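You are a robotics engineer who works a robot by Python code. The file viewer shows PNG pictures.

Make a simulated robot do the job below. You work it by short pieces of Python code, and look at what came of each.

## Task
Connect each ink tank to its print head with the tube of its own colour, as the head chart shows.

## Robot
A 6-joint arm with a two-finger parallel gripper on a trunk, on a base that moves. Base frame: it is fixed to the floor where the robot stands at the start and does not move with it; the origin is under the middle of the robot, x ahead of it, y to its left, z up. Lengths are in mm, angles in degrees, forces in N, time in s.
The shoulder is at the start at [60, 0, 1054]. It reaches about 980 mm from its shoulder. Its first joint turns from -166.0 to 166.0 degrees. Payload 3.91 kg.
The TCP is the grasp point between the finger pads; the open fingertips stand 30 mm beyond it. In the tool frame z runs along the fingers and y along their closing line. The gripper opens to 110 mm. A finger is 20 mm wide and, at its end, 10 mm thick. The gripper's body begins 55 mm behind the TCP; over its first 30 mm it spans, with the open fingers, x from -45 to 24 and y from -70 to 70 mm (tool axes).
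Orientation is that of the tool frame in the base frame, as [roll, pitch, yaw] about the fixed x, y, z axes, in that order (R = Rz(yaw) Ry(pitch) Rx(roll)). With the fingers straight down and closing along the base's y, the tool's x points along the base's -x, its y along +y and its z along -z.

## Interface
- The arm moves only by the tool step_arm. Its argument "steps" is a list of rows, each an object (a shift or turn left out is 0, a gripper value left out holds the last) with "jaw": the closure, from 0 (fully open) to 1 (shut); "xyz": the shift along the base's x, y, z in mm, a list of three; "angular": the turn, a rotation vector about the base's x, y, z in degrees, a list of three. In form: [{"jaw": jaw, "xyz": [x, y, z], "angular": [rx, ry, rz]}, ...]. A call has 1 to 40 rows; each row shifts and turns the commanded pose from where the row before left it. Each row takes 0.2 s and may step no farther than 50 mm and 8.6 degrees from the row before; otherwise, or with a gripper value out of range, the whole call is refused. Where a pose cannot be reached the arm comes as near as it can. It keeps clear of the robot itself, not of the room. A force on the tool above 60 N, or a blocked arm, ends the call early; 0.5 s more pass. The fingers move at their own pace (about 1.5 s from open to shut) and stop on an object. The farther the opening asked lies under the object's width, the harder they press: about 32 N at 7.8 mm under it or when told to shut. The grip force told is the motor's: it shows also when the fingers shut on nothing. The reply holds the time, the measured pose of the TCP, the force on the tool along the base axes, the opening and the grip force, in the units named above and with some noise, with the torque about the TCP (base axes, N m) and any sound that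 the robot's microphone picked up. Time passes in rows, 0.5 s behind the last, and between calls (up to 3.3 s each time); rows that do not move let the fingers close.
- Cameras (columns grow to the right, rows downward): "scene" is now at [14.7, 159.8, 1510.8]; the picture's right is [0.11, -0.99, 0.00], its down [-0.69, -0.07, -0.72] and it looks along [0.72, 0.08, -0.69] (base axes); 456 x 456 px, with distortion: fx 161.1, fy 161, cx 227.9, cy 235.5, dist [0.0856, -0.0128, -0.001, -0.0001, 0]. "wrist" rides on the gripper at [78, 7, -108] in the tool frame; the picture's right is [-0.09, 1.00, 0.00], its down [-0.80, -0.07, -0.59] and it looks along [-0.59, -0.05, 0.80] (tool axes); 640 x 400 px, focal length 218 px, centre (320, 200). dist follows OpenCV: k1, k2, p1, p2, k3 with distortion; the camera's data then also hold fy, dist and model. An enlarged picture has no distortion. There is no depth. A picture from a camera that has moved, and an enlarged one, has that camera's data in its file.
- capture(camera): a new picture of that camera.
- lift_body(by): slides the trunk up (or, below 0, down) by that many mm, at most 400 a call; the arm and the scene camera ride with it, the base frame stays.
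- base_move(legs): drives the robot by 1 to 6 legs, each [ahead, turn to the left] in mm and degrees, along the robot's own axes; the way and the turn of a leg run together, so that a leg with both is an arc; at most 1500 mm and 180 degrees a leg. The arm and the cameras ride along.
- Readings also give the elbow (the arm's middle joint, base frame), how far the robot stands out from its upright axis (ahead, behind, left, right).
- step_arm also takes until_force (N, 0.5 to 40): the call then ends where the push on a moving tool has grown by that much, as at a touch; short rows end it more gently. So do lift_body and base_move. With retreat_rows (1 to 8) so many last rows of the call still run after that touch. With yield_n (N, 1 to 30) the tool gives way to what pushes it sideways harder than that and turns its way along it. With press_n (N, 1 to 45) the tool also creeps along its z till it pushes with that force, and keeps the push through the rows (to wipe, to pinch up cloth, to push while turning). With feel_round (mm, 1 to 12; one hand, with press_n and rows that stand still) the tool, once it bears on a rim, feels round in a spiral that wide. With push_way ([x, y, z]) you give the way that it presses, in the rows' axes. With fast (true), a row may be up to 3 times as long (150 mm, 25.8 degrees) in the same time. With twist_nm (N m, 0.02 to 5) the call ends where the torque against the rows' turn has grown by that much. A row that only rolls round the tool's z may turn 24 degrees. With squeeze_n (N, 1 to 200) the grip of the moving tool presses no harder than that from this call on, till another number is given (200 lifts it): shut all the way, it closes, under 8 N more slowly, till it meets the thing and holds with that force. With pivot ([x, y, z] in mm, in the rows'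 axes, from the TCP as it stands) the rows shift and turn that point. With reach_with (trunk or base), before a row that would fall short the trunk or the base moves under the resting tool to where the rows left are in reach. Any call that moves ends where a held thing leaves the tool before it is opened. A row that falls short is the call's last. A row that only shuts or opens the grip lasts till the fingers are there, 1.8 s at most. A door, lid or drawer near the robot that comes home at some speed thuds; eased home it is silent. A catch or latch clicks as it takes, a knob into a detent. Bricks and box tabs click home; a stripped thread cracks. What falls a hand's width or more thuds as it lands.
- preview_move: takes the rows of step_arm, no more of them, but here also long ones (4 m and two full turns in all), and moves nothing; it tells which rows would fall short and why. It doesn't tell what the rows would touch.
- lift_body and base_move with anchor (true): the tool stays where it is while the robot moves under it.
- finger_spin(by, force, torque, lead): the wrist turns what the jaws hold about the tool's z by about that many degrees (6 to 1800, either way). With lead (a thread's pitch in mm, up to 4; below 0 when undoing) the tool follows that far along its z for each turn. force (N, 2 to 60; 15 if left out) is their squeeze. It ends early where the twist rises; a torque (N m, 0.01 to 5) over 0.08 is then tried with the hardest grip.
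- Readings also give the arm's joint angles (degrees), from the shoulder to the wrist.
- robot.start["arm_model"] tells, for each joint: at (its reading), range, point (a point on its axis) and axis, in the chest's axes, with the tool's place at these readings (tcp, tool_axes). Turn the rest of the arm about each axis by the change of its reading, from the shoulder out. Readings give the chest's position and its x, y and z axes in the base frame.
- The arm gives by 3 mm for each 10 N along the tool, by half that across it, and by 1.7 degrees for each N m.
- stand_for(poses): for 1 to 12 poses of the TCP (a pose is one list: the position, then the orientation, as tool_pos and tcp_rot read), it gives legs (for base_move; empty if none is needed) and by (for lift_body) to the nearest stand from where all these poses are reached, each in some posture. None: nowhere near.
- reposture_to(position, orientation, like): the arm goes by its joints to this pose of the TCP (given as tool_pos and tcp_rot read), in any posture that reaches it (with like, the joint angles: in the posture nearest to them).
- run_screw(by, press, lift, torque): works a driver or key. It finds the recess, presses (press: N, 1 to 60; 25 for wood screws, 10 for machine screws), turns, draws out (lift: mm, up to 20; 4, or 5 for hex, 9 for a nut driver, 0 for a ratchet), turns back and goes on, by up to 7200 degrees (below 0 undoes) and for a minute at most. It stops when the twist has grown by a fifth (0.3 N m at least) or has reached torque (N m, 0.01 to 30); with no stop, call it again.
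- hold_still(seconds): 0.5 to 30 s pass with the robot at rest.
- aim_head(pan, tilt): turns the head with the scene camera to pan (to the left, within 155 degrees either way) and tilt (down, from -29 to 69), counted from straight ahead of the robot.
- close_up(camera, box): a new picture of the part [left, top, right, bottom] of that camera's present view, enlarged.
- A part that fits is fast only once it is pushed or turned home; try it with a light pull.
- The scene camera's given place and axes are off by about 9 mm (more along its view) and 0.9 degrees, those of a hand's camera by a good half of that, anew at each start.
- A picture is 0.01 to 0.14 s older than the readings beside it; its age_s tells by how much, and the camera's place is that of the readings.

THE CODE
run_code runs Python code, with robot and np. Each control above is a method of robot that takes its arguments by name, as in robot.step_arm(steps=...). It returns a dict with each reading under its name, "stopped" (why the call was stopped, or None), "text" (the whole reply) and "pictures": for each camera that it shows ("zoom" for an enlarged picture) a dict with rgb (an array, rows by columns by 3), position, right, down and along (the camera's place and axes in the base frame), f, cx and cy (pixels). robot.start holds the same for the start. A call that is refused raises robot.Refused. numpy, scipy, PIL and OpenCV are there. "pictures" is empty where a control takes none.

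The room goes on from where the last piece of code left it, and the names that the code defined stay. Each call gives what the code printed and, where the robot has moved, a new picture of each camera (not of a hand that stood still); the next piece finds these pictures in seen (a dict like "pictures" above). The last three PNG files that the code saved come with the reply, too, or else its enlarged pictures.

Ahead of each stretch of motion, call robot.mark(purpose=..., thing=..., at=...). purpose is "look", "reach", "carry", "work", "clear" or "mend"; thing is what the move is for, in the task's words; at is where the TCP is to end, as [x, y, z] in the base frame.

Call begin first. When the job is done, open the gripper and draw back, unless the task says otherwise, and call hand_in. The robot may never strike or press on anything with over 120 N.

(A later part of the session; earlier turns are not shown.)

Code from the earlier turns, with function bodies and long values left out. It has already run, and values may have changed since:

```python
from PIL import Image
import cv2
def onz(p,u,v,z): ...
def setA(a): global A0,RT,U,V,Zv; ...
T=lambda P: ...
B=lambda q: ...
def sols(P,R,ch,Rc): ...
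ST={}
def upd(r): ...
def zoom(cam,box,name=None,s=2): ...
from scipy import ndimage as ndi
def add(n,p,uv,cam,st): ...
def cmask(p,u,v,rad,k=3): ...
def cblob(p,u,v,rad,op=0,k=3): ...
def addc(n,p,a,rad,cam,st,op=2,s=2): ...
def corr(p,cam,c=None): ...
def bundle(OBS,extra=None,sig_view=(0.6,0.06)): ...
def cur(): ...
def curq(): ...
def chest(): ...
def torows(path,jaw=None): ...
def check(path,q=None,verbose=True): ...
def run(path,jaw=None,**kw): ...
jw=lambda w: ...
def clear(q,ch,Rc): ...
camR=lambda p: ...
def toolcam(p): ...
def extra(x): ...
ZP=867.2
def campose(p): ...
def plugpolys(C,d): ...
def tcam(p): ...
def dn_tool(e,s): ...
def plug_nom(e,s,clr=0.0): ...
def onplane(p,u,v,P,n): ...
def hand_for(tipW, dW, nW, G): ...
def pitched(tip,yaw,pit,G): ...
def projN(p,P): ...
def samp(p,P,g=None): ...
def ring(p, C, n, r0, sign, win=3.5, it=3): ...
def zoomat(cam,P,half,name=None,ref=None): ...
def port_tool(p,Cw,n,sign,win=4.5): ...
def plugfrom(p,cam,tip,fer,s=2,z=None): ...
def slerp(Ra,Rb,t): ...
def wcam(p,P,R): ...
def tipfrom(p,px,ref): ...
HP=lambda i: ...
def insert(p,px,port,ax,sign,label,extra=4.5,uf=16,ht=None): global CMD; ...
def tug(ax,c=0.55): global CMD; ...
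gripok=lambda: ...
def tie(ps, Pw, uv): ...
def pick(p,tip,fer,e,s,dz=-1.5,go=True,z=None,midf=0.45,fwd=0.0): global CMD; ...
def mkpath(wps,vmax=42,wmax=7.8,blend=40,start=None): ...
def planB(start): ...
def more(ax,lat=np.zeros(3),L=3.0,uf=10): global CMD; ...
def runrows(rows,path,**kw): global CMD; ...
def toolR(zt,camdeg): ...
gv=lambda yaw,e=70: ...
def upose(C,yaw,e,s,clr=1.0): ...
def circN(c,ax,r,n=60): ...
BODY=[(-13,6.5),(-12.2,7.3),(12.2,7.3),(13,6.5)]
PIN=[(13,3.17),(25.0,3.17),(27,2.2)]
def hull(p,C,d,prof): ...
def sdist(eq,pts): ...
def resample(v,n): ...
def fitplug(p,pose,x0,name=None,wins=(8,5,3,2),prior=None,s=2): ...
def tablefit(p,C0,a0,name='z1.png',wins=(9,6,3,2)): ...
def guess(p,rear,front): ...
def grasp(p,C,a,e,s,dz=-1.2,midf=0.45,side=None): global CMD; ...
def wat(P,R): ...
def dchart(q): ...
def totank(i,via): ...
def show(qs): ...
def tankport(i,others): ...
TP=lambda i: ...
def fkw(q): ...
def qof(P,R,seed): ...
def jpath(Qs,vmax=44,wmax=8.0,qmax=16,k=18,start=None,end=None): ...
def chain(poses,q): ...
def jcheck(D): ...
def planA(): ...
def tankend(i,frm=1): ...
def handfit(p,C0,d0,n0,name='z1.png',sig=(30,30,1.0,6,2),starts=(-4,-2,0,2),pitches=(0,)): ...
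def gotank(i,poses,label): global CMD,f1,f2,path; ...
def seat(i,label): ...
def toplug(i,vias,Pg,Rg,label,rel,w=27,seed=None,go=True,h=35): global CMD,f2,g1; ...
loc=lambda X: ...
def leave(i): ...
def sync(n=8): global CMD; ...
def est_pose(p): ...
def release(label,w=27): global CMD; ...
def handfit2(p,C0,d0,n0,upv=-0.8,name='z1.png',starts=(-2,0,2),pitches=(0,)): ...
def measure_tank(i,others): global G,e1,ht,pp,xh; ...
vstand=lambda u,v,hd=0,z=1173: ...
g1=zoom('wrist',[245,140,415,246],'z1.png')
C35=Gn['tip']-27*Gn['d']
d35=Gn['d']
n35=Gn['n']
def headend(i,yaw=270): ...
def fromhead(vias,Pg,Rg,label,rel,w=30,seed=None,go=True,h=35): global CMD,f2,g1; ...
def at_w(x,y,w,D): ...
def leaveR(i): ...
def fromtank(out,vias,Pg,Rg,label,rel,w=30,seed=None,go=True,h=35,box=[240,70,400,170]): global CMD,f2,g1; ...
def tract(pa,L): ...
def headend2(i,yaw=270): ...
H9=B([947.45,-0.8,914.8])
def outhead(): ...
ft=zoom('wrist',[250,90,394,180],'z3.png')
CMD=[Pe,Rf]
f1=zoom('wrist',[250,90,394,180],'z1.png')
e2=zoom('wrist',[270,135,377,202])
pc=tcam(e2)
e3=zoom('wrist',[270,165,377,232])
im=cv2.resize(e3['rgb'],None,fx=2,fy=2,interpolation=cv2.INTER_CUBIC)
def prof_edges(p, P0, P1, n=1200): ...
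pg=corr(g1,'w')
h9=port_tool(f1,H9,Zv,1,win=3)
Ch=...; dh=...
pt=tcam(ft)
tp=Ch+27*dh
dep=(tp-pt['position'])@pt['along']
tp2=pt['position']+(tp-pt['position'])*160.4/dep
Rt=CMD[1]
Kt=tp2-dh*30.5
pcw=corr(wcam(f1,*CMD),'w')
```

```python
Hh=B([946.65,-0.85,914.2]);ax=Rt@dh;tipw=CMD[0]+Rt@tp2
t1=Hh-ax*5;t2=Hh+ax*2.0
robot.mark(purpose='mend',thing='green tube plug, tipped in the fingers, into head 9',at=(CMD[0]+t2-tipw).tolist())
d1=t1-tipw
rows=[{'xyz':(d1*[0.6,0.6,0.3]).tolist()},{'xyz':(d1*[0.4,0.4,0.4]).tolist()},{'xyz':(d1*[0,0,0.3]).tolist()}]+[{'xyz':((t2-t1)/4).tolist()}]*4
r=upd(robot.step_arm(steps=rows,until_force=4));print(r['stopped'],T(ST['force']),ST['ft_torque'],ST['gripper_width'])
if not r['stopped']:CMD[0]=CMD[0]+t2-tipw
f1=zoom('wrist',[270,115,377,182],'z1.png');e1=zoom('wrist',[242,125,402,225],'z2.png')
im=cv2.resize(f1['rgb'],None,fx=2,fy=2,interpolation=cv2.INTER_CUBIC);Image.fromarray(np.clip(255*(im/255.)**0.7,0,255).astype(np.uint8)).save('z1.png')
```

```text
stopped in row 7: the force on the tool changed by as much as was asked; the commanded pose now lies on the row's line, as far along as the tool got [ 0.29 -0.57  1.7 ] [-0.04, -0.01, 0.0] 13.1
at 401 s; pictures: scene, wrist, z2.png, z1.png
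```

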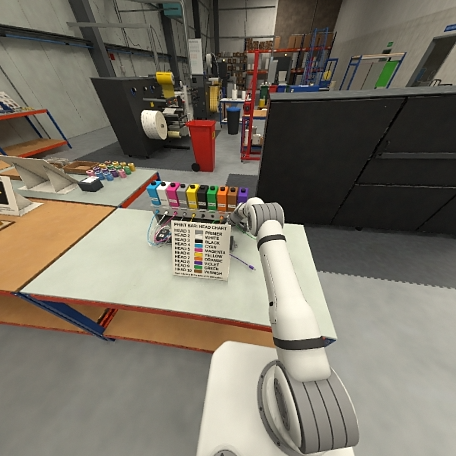

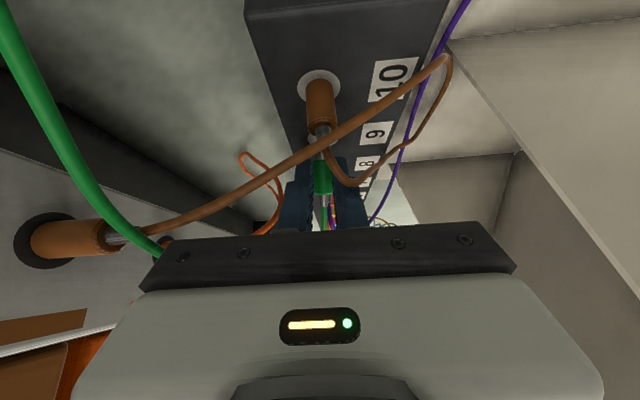

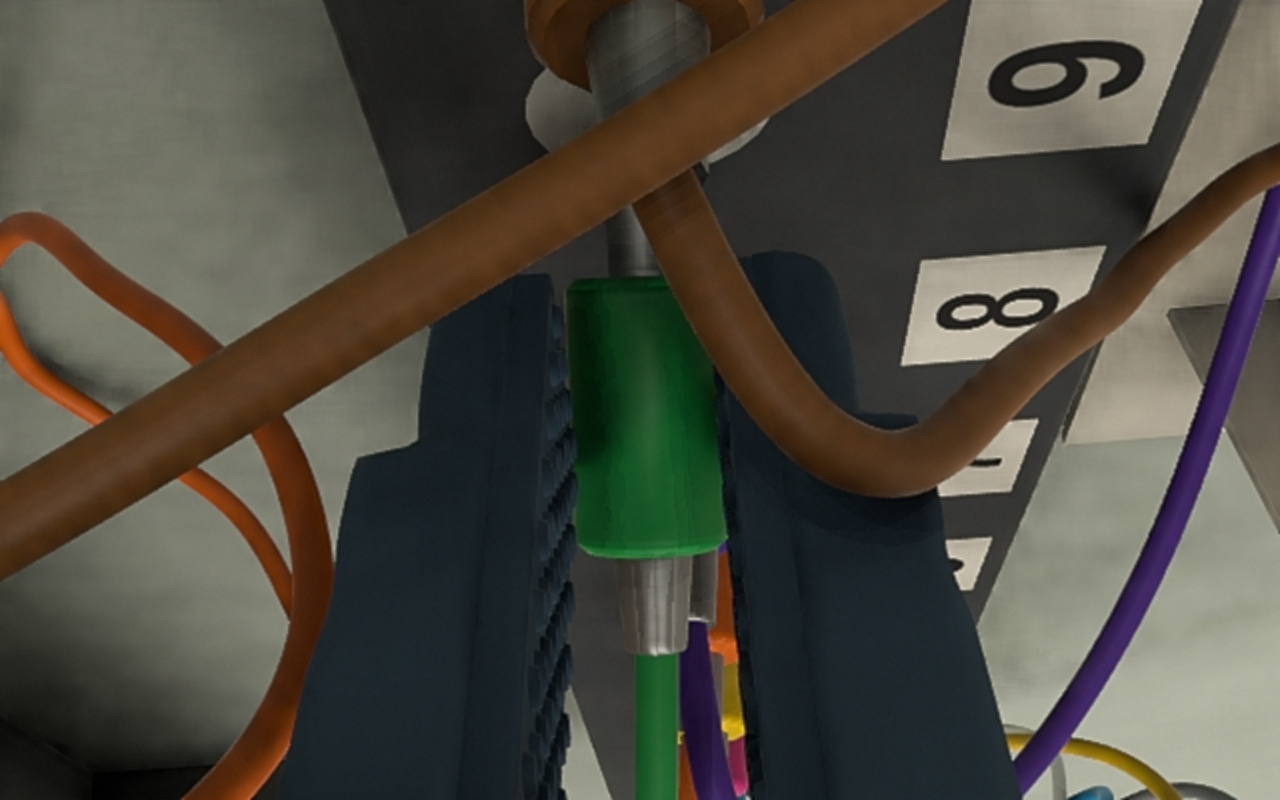

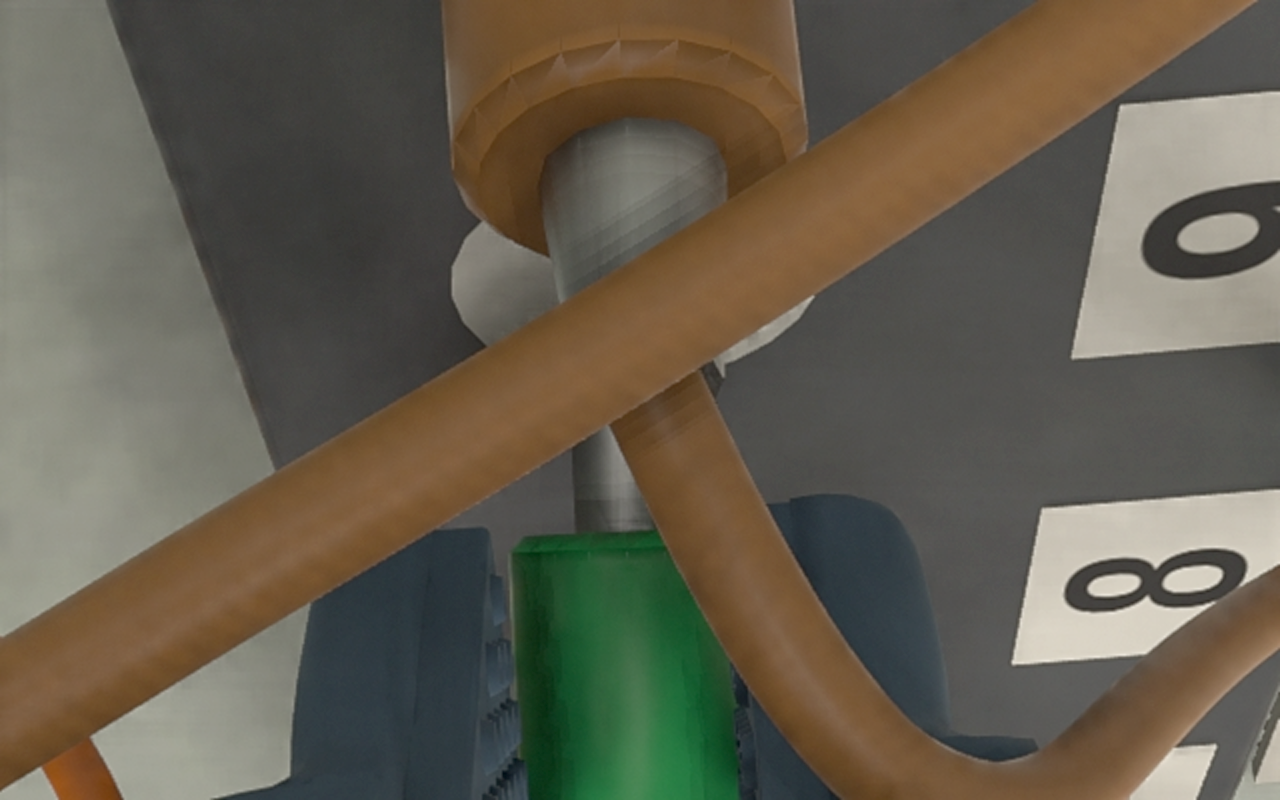

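```python
sync();Rt=CMD[1]
h9=port_tool(f1,Hh,Zv,1,win=2.5)
pcw=corr(wcam(e1,*CMD),'w')
lab=np.array([T(onz(pcw,x_/2,y_/2,914.4)) for x_,y_ in [(942,160),(1148,143)]]);print(lab.round(1))
print('tip est',T(CMD[0]+Rt@tp2),'fit-depth tip',T(CMD[0]+Rt@tp),'hole',T(CMD[0]+Rt@h9))
pcf=corr(wcam(f1,*CMD),'w');print(projN(pcf,np.array([Hh,CMD[0]+Rt@tp2,Hh+U*11.5,Hh-U*11.5]))*2)
```

```text
sync [  3.75   7.44 -13.18] sd [0.1 0.4 0.4] 0.12
ring r 11.42 share 0.37 rms 0.06 world [947.15  -1.84 913.53]
[[919.2  10.1 914.4]
 [899.2  10.1 914.4]]
tip est [948.39  -1.75 915.36] fit-depth tip [948.45   1.31 913.32] hole [947.21  -1.69 913.67]
[[647.18 294.91]
 [619.55 305.03]
 [463.19 310.46]
 [832.36 279.25]]
at 401 s; pictures: none, as the robot has not moved
```

```python
st=[(-1.1,-1.3,-1.2),(0,-1.2,-1.3),(-0.5,-3.0,0.2),(-0.5,-3.3,0.1),(-0.5,-3.2,-0.3),(-0.3,-2.7,-0.7),(0,-1.4,-1.3)]
robot.mark(purpose='mend',thing='green tube plug, tipped in the fingers, into head 9',at=(CMD[0]+B(np.sum(st,0))).tolist())
r=upd(robot.step_arm(steps=[{'xyz':B(s_).tolist()} for s_ in st],until_force=9));print(r['stopped'],T(ST['force']),ST['ft_torque'],ST['gripper_width'],[l for l in r['text'].split('\n') if 'heard' in l])
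sync()
f1=zoom('wrist',[270,115,377,182]);e1=zoom('wrist',[242,125,402,225],'z2.png')
im=cv2.resize(f1['rgb'],None,fx=2,fy=2,interpolation=cv2.INTER_CUBIC);Image.fromarray(np.clip(255*(im/255.)**0.7,0,255).astype(np.uint8)).save('z1.png')
```

```text
None [0.27 3.82 7.4 ] [0.26, 0.04, -0.04] 13.1 []
sync [ -2.14 -12.28   0.18] sd [0.  0.1 0.2] 0.69
at 403 s; pictures: scene, wrist, z2.png, z1.png
```

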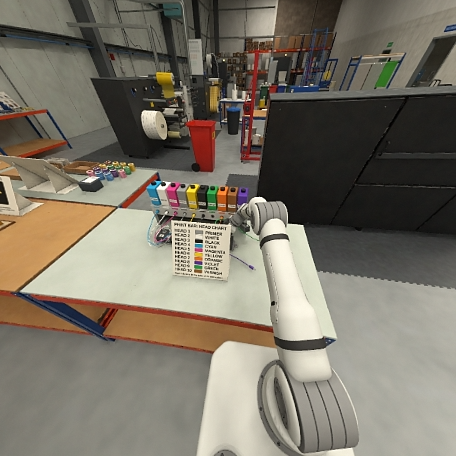

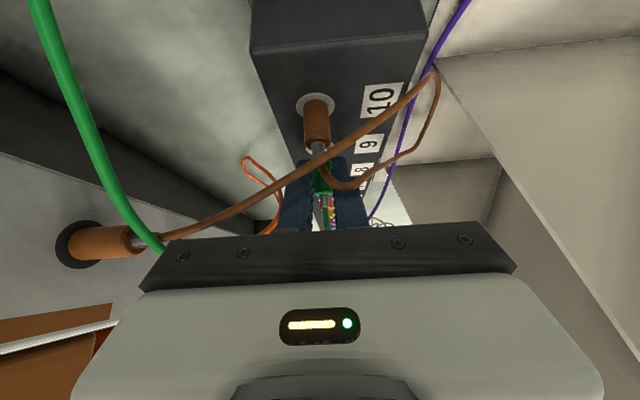

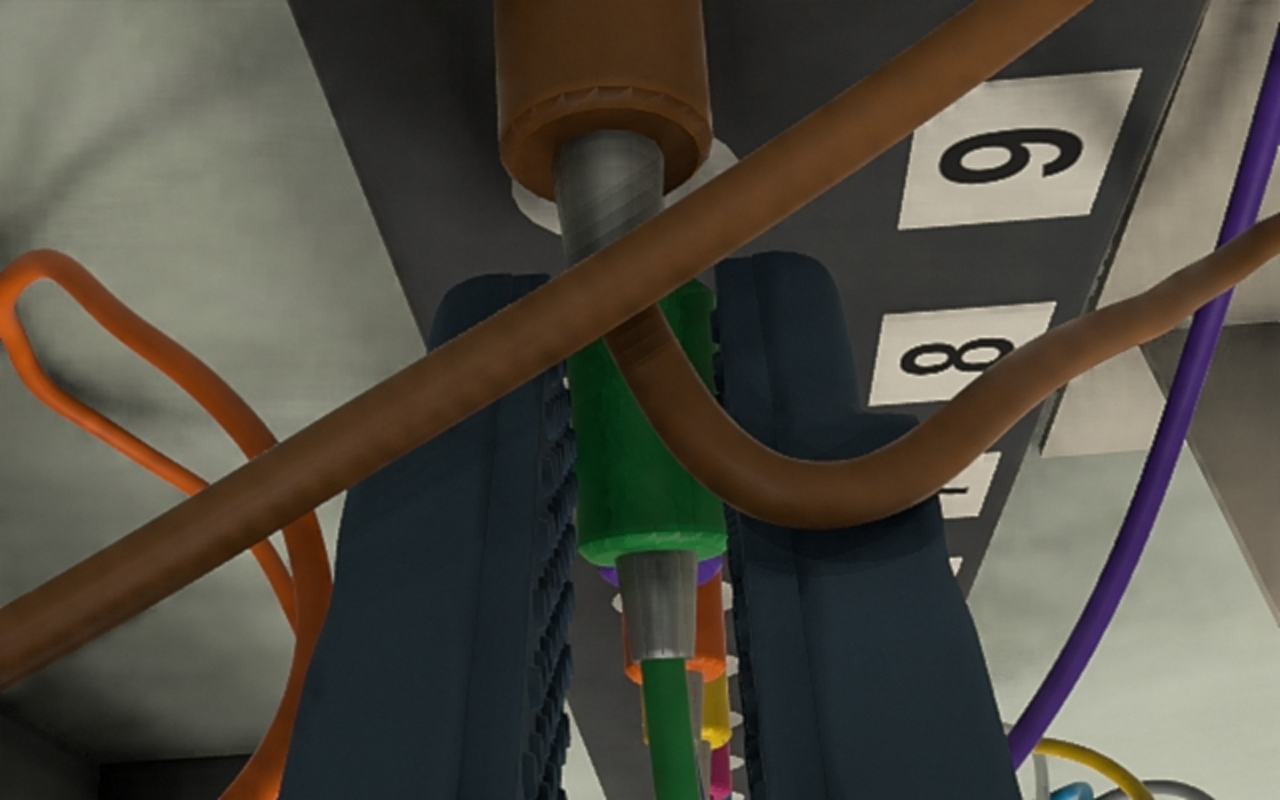

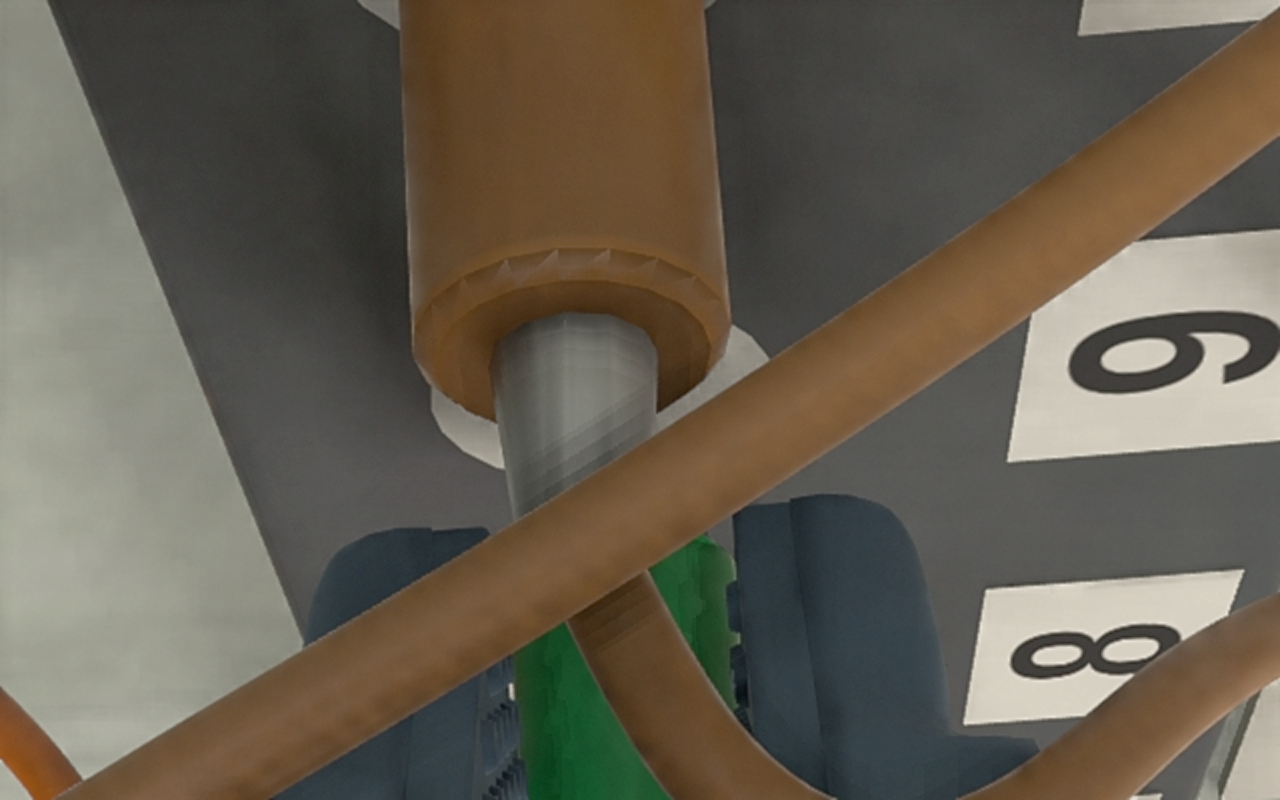

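```python
Rt=CMD[1]
pcw=corr(wcam(e1,*CMD),'w')
lab=np.array([T(onz(pcw,x_/2,y_/2,914.4)) for x_,y_ in [(898,229),(1089,213),(1141,69)]]);print(lab.round(1))
try: h9=port_tool(f1,Hh,Zv,1,win=2.5)
except Exception as ex: print(ex)
print('K',T(CMD[0]+Rt@Kt))
for pit in (4,10):
    dd=d35*np.cos(np.radians(pit))+n35*np.sin(np.radians(pit));nn=n35*np.cos(np.radians(pit))-d35*np.sin(np.radians(pit))
    Cc=Kt+dd*3.5;pc=tcam(e1)
    im=cv2.resize(e1['rgb'],None,fx=2,fy=2,interpolation=cv2.INTER_CUBIC);im=np.clip(255*(im/255.)**0.7,0,255).astype(np.uint8).copy()
    for s_,r_ in [(-12.2,7.3),(12.2,7.3),(-13,6.5),(-22.5,3.0),(25,3.17)]:
        cv2.polylines(im,[np.round(projN(pc,circN(Cc+dd*s_,dd,r_))*2*16).astype(np.int32)],True,(255,255,0),1,cv2.LINE_AA,4)
    Image.fromarray(im).save(f'z{1 if pit==4 else 3}.png')
```

```text
[[920.4  11.9 914.4]
 [900.5  11.7 914.4]
 [900.5 -13.8 914.4]]
ring r 11.45 share 0.27 rms 0.06 world [948.27  -0.08 913.77]
K [948.33   0.85 942.51]
at 403 s; pictures: z1.png, z3.png
```

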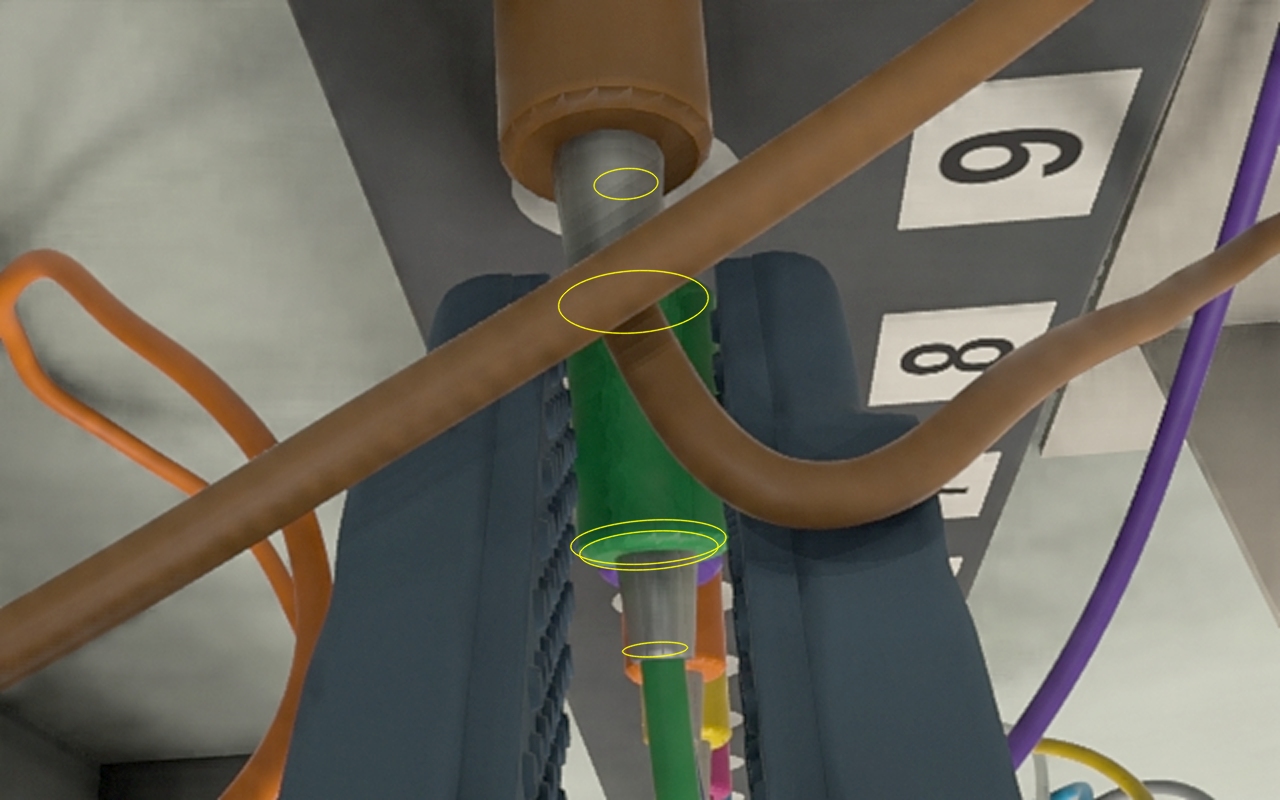

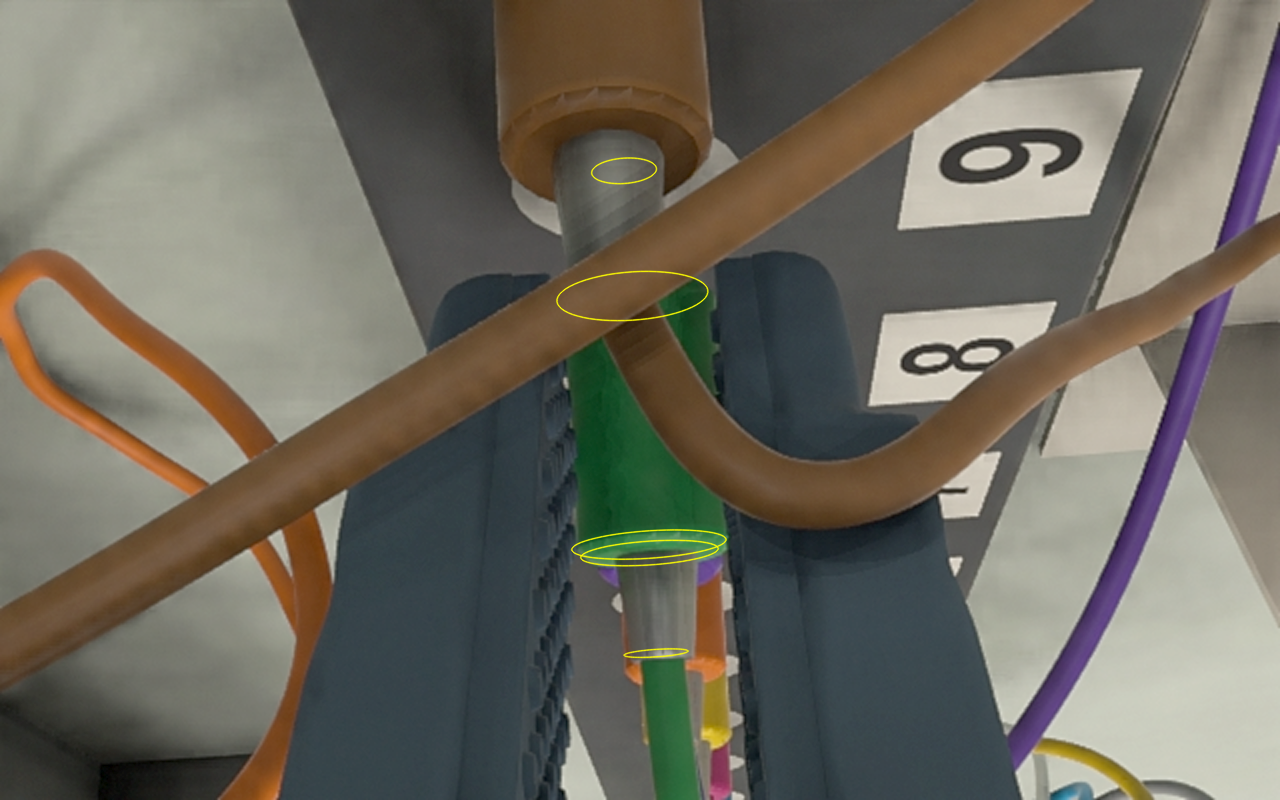

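```python
st=[(0,-2.3,1.0),(0,-2.3,0.2),(0,-0.4,-1.0),(0,0.8,-1.3),(0,1.2,-1.3),(0,1.0,-1.3)]
robot.mark(purpose='mend',thing='green tube plug, tipped in the fingers, into head 9',at=(CMD[0]+B([0,0,-11])).tolist())
r=upd(robot.step_arm(steps=[{'xyz':B(s_).tolist()} for s_ in st],until_force=8));print(r['stopped'],T(ST['force']),ST['ft_torque'],ST['gripper_width'],[l for l in r['text'].split('\n') if 'heard' in l])
sync();print('K',T(CMD[0]+CMD[1]@Kt))
f1=zoom('wrist',[270,125,377,192]);e1=zoom('wrist',[242,125,402,225],'z2.png')
im=cv2.resize(f1['rgb'],None,fx=2,fy=2,interpolation=cv2.INTER_CUBIC);Image.fromarray(np.clip(255*(im/255.)**0.7,0,255).astype(np.uint8)).save('z1.png')
```

```text
None [-0.96 -0.72  5.4 ] [-0.01, -0.01, -0.01] 13.1 []
sync [-0.47 -6.94 -5.29] sd [0.3 0.3 0.2] 0.81
K [947.81  -6.36 936.84]
at 404 s; pictures: scene, wrist, z2.png, z1.png
```

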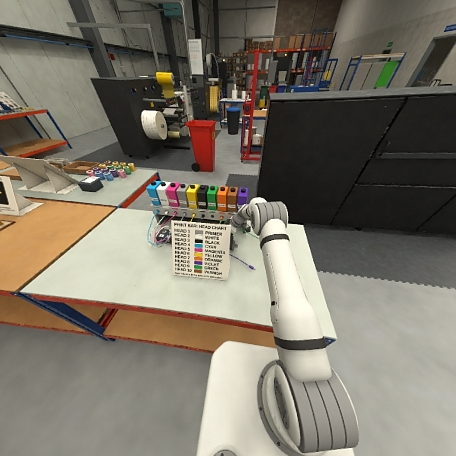

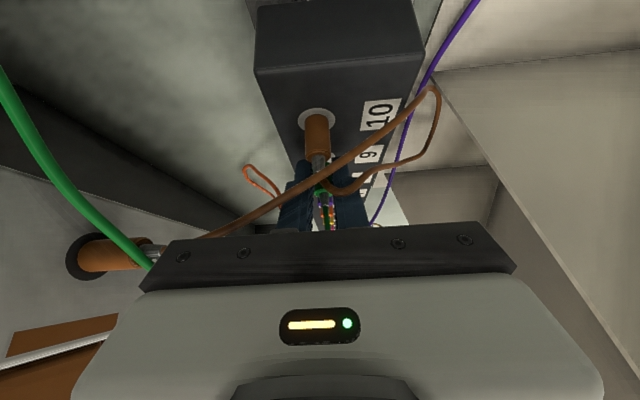

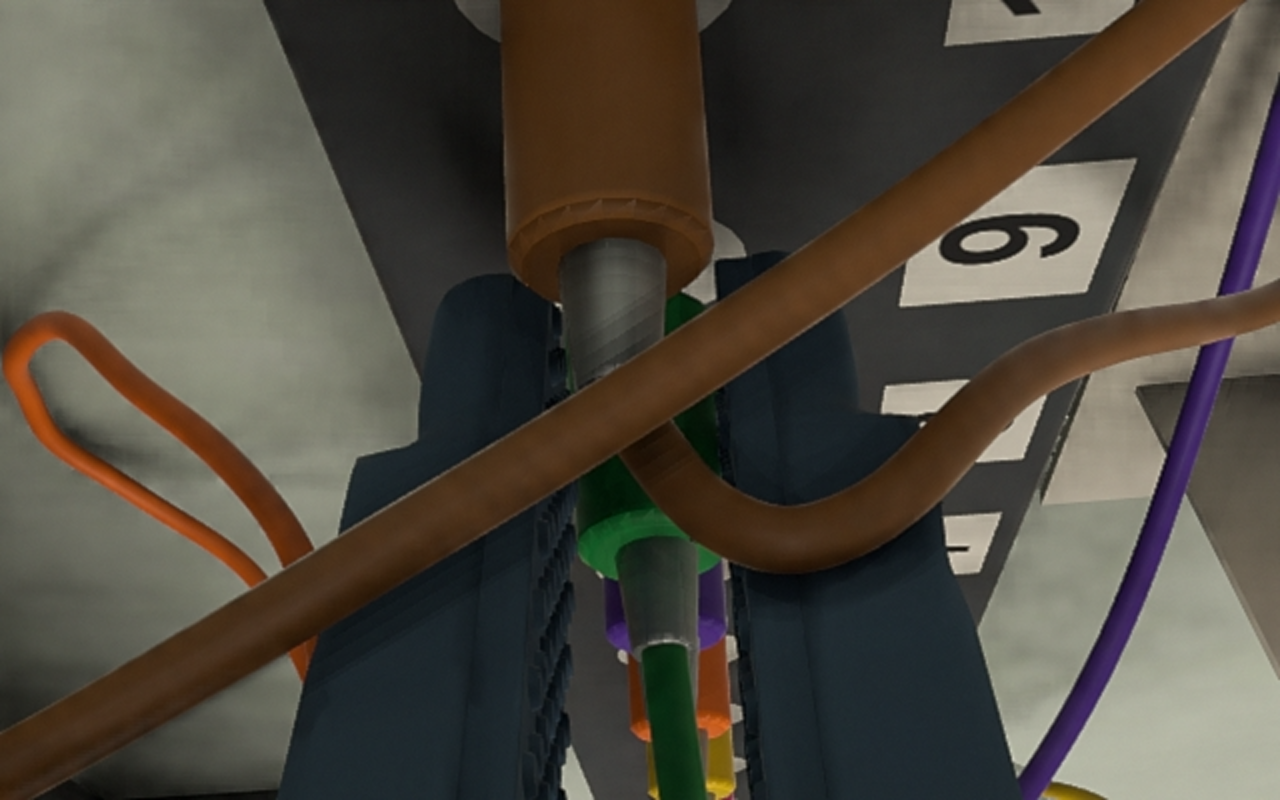

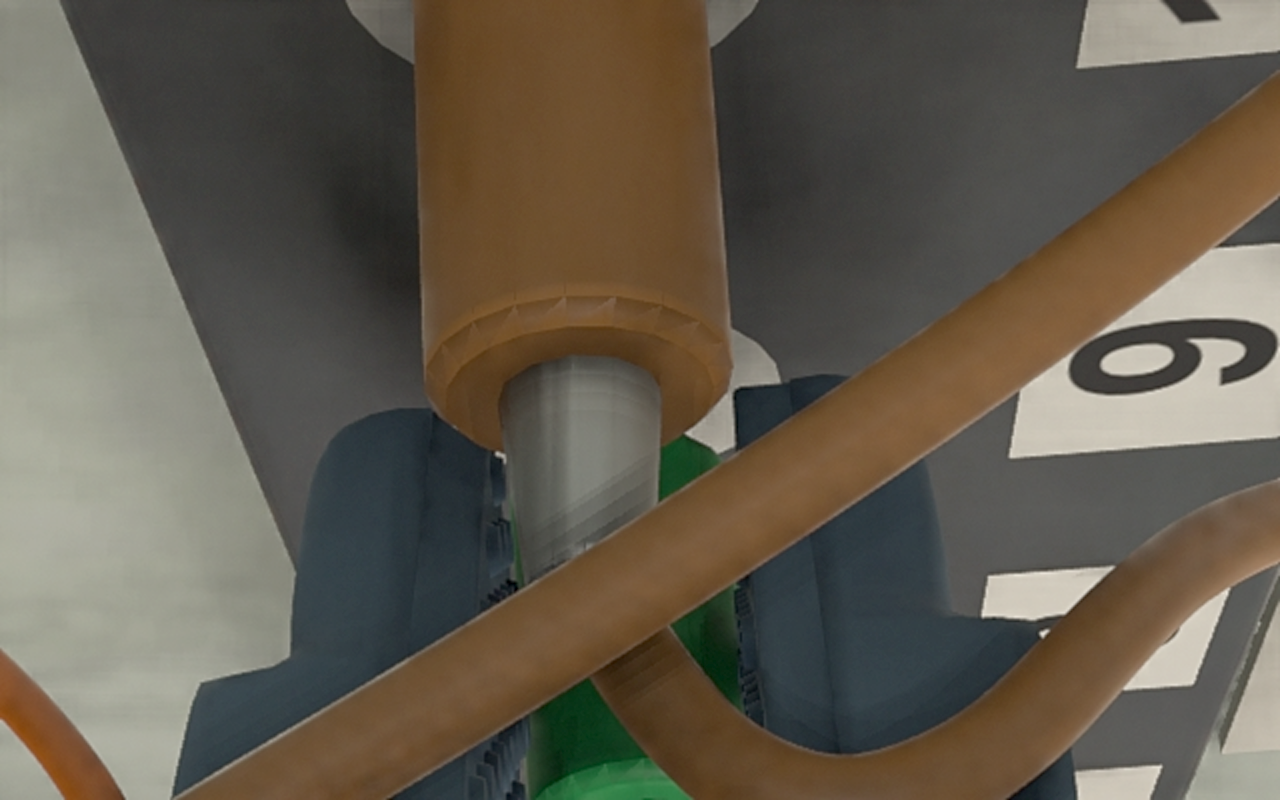

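```python
st=[(0,2.2,-0.2),(0,2.0,-0.6),(0,1.2,-1.2),(0,0.2,-1.5),(0,0,-1.5),(0,-0.3,-1.5),(0,-0.3,-1.5),(0,0,-1.0)]
robot.mark(purpose='work',thing='green tube plug into head 9',at=(CMD[0]+B([0,5,-7])).tolist())
r=upd(robot.step_arm(steps=[{'xyz':B(s_).tolist()} for s_ in st],until_force=11));print(r['stopped'],T(ST['force']),ST['ft_torque'],ST['gripper_width'],[l for l in r['text'].split('\n') if 'heard' in l])
sync();print('K',T(CMD[0]+CMD[1]@Kt))
f1=zoom('wrist',[270,125,377,192]);e1=zoom('wrist',[242,125,402,225],'z2.png')
im=cv2.resize(f1['rgb'],None,fx=2,fy=2,interpolation=cv2.INTER_CUBIC);Image.fromarray(np.clip(255*(im/255.)**0.7,0,255).astype(np.uint8)).save('z1.png')
```

```text
stopped in row 8: the force on the tool changed by as much as was asked; the commanded pose now lies on the row's line, as far along as the tool got [-1.05 -2.13  3.7 ] [-0.02, 0.05, 0.03] 13.1 []
sync [ 0.56  5.35 -0.93] sd [0.3 0.3 0. ] 0.35
K [948.36  -0.9  936.07]
at 407 s; pictures: scene, wrist, z2.png, z1.png
```

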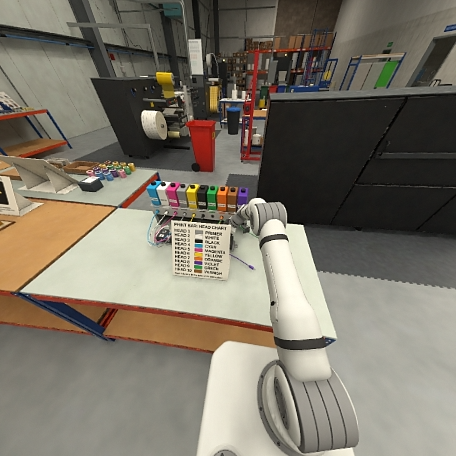

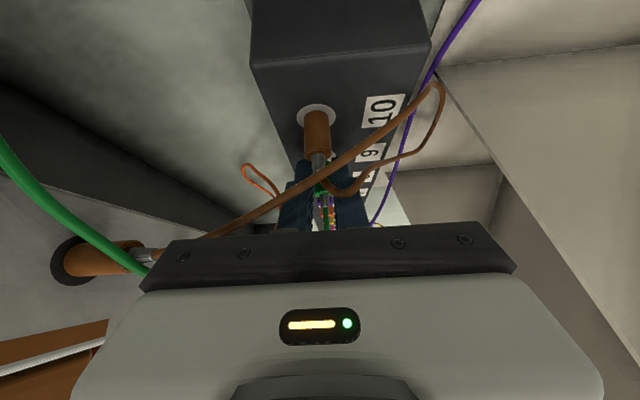

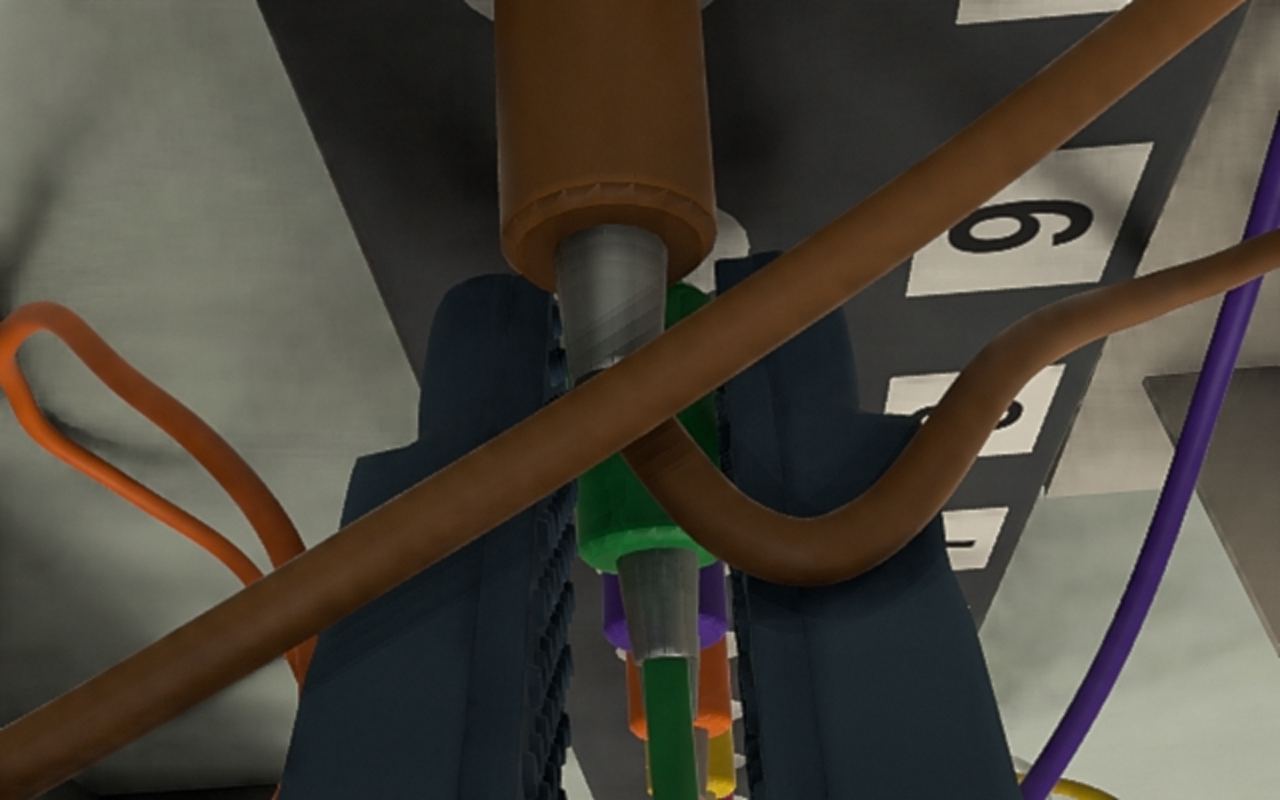

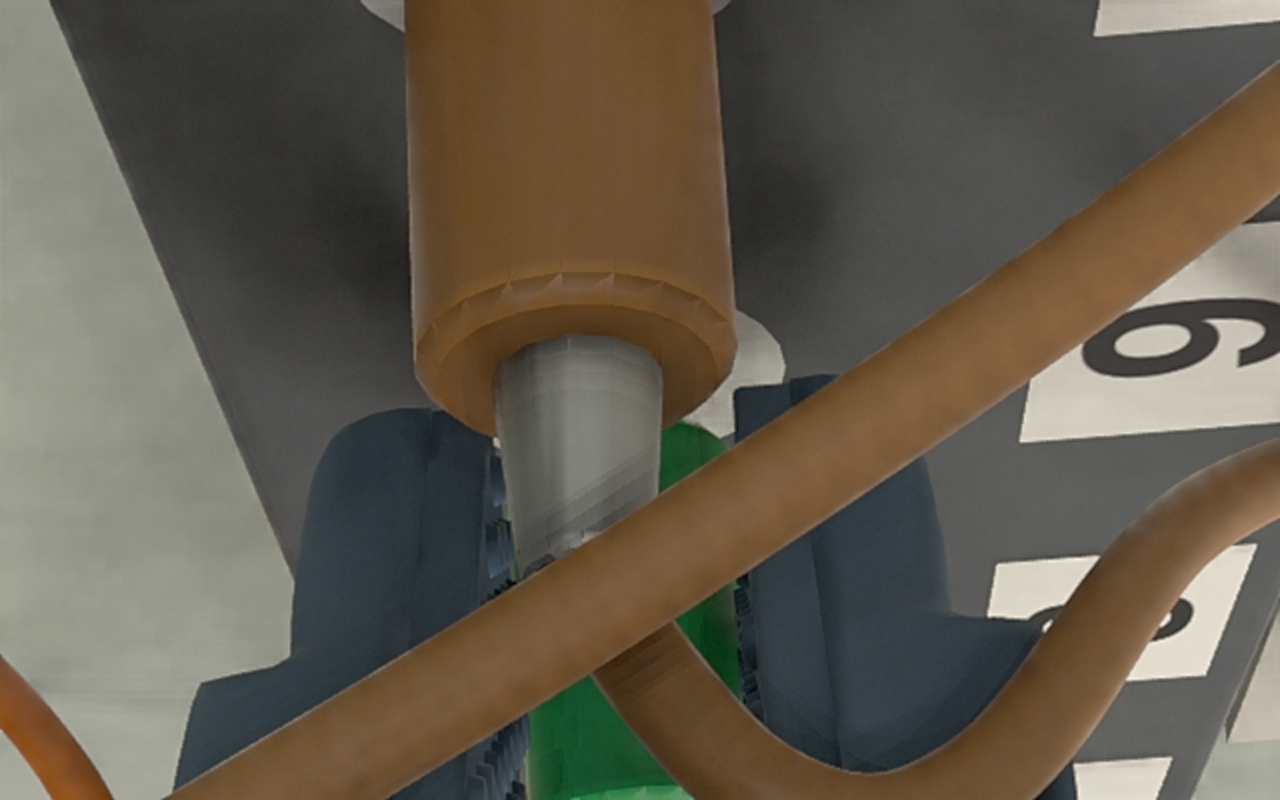

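```python
st=[(-0.6,-1.6,-0.8),(-0.3,-1.4,-1.2),(0,-0.6,-1.5)]+[(0,0,-1.4)]*5
robot.mark(purpose='work',thing='green tube plug into head 9',at=(CMD[0]+B([0,-2,-5])).tolist())
r=upd(robot.step_arm(steps=[{'xyz':B(s_).tolist()} for s_ in st],until_force=18));print(r['stopped'],T(ST['force']),T(ST['ft_torque']),ST['gripper_width'],[l for l in r['text'].split('\n') if 'heard' in l])
sync();print('K',T(CMD[0]+CMD[1]@Kt))
f1=zoom('wrist',[270,125,377,192]);e1=zoom('wrist',[242,125,402,225],'z2.png');zoom('wrist',[60,200,220,300],'z3.png')
im=cv2.resize(f1['rgb'],None,fx=2,fy=2,interpolation=cv2.INTER_CUBIC);Image.fromarray(np.clip(255*(im/255.)**0.7,0,255).astype(np.uint8)).save('z1.png')
```

```text
None [ 1.49  1.33 11.5 ] [ 0.25 -0.06 -0.11] 13.1 ['heard: snap']
sync [-1.43 -2.4  -5.29] sd [0.3 0.5 0.7] 0.4
K [947.11  -3.22 930.89]
at 409 s; pictures: scene, wrist, z2.png, z3.png, z1.png
```

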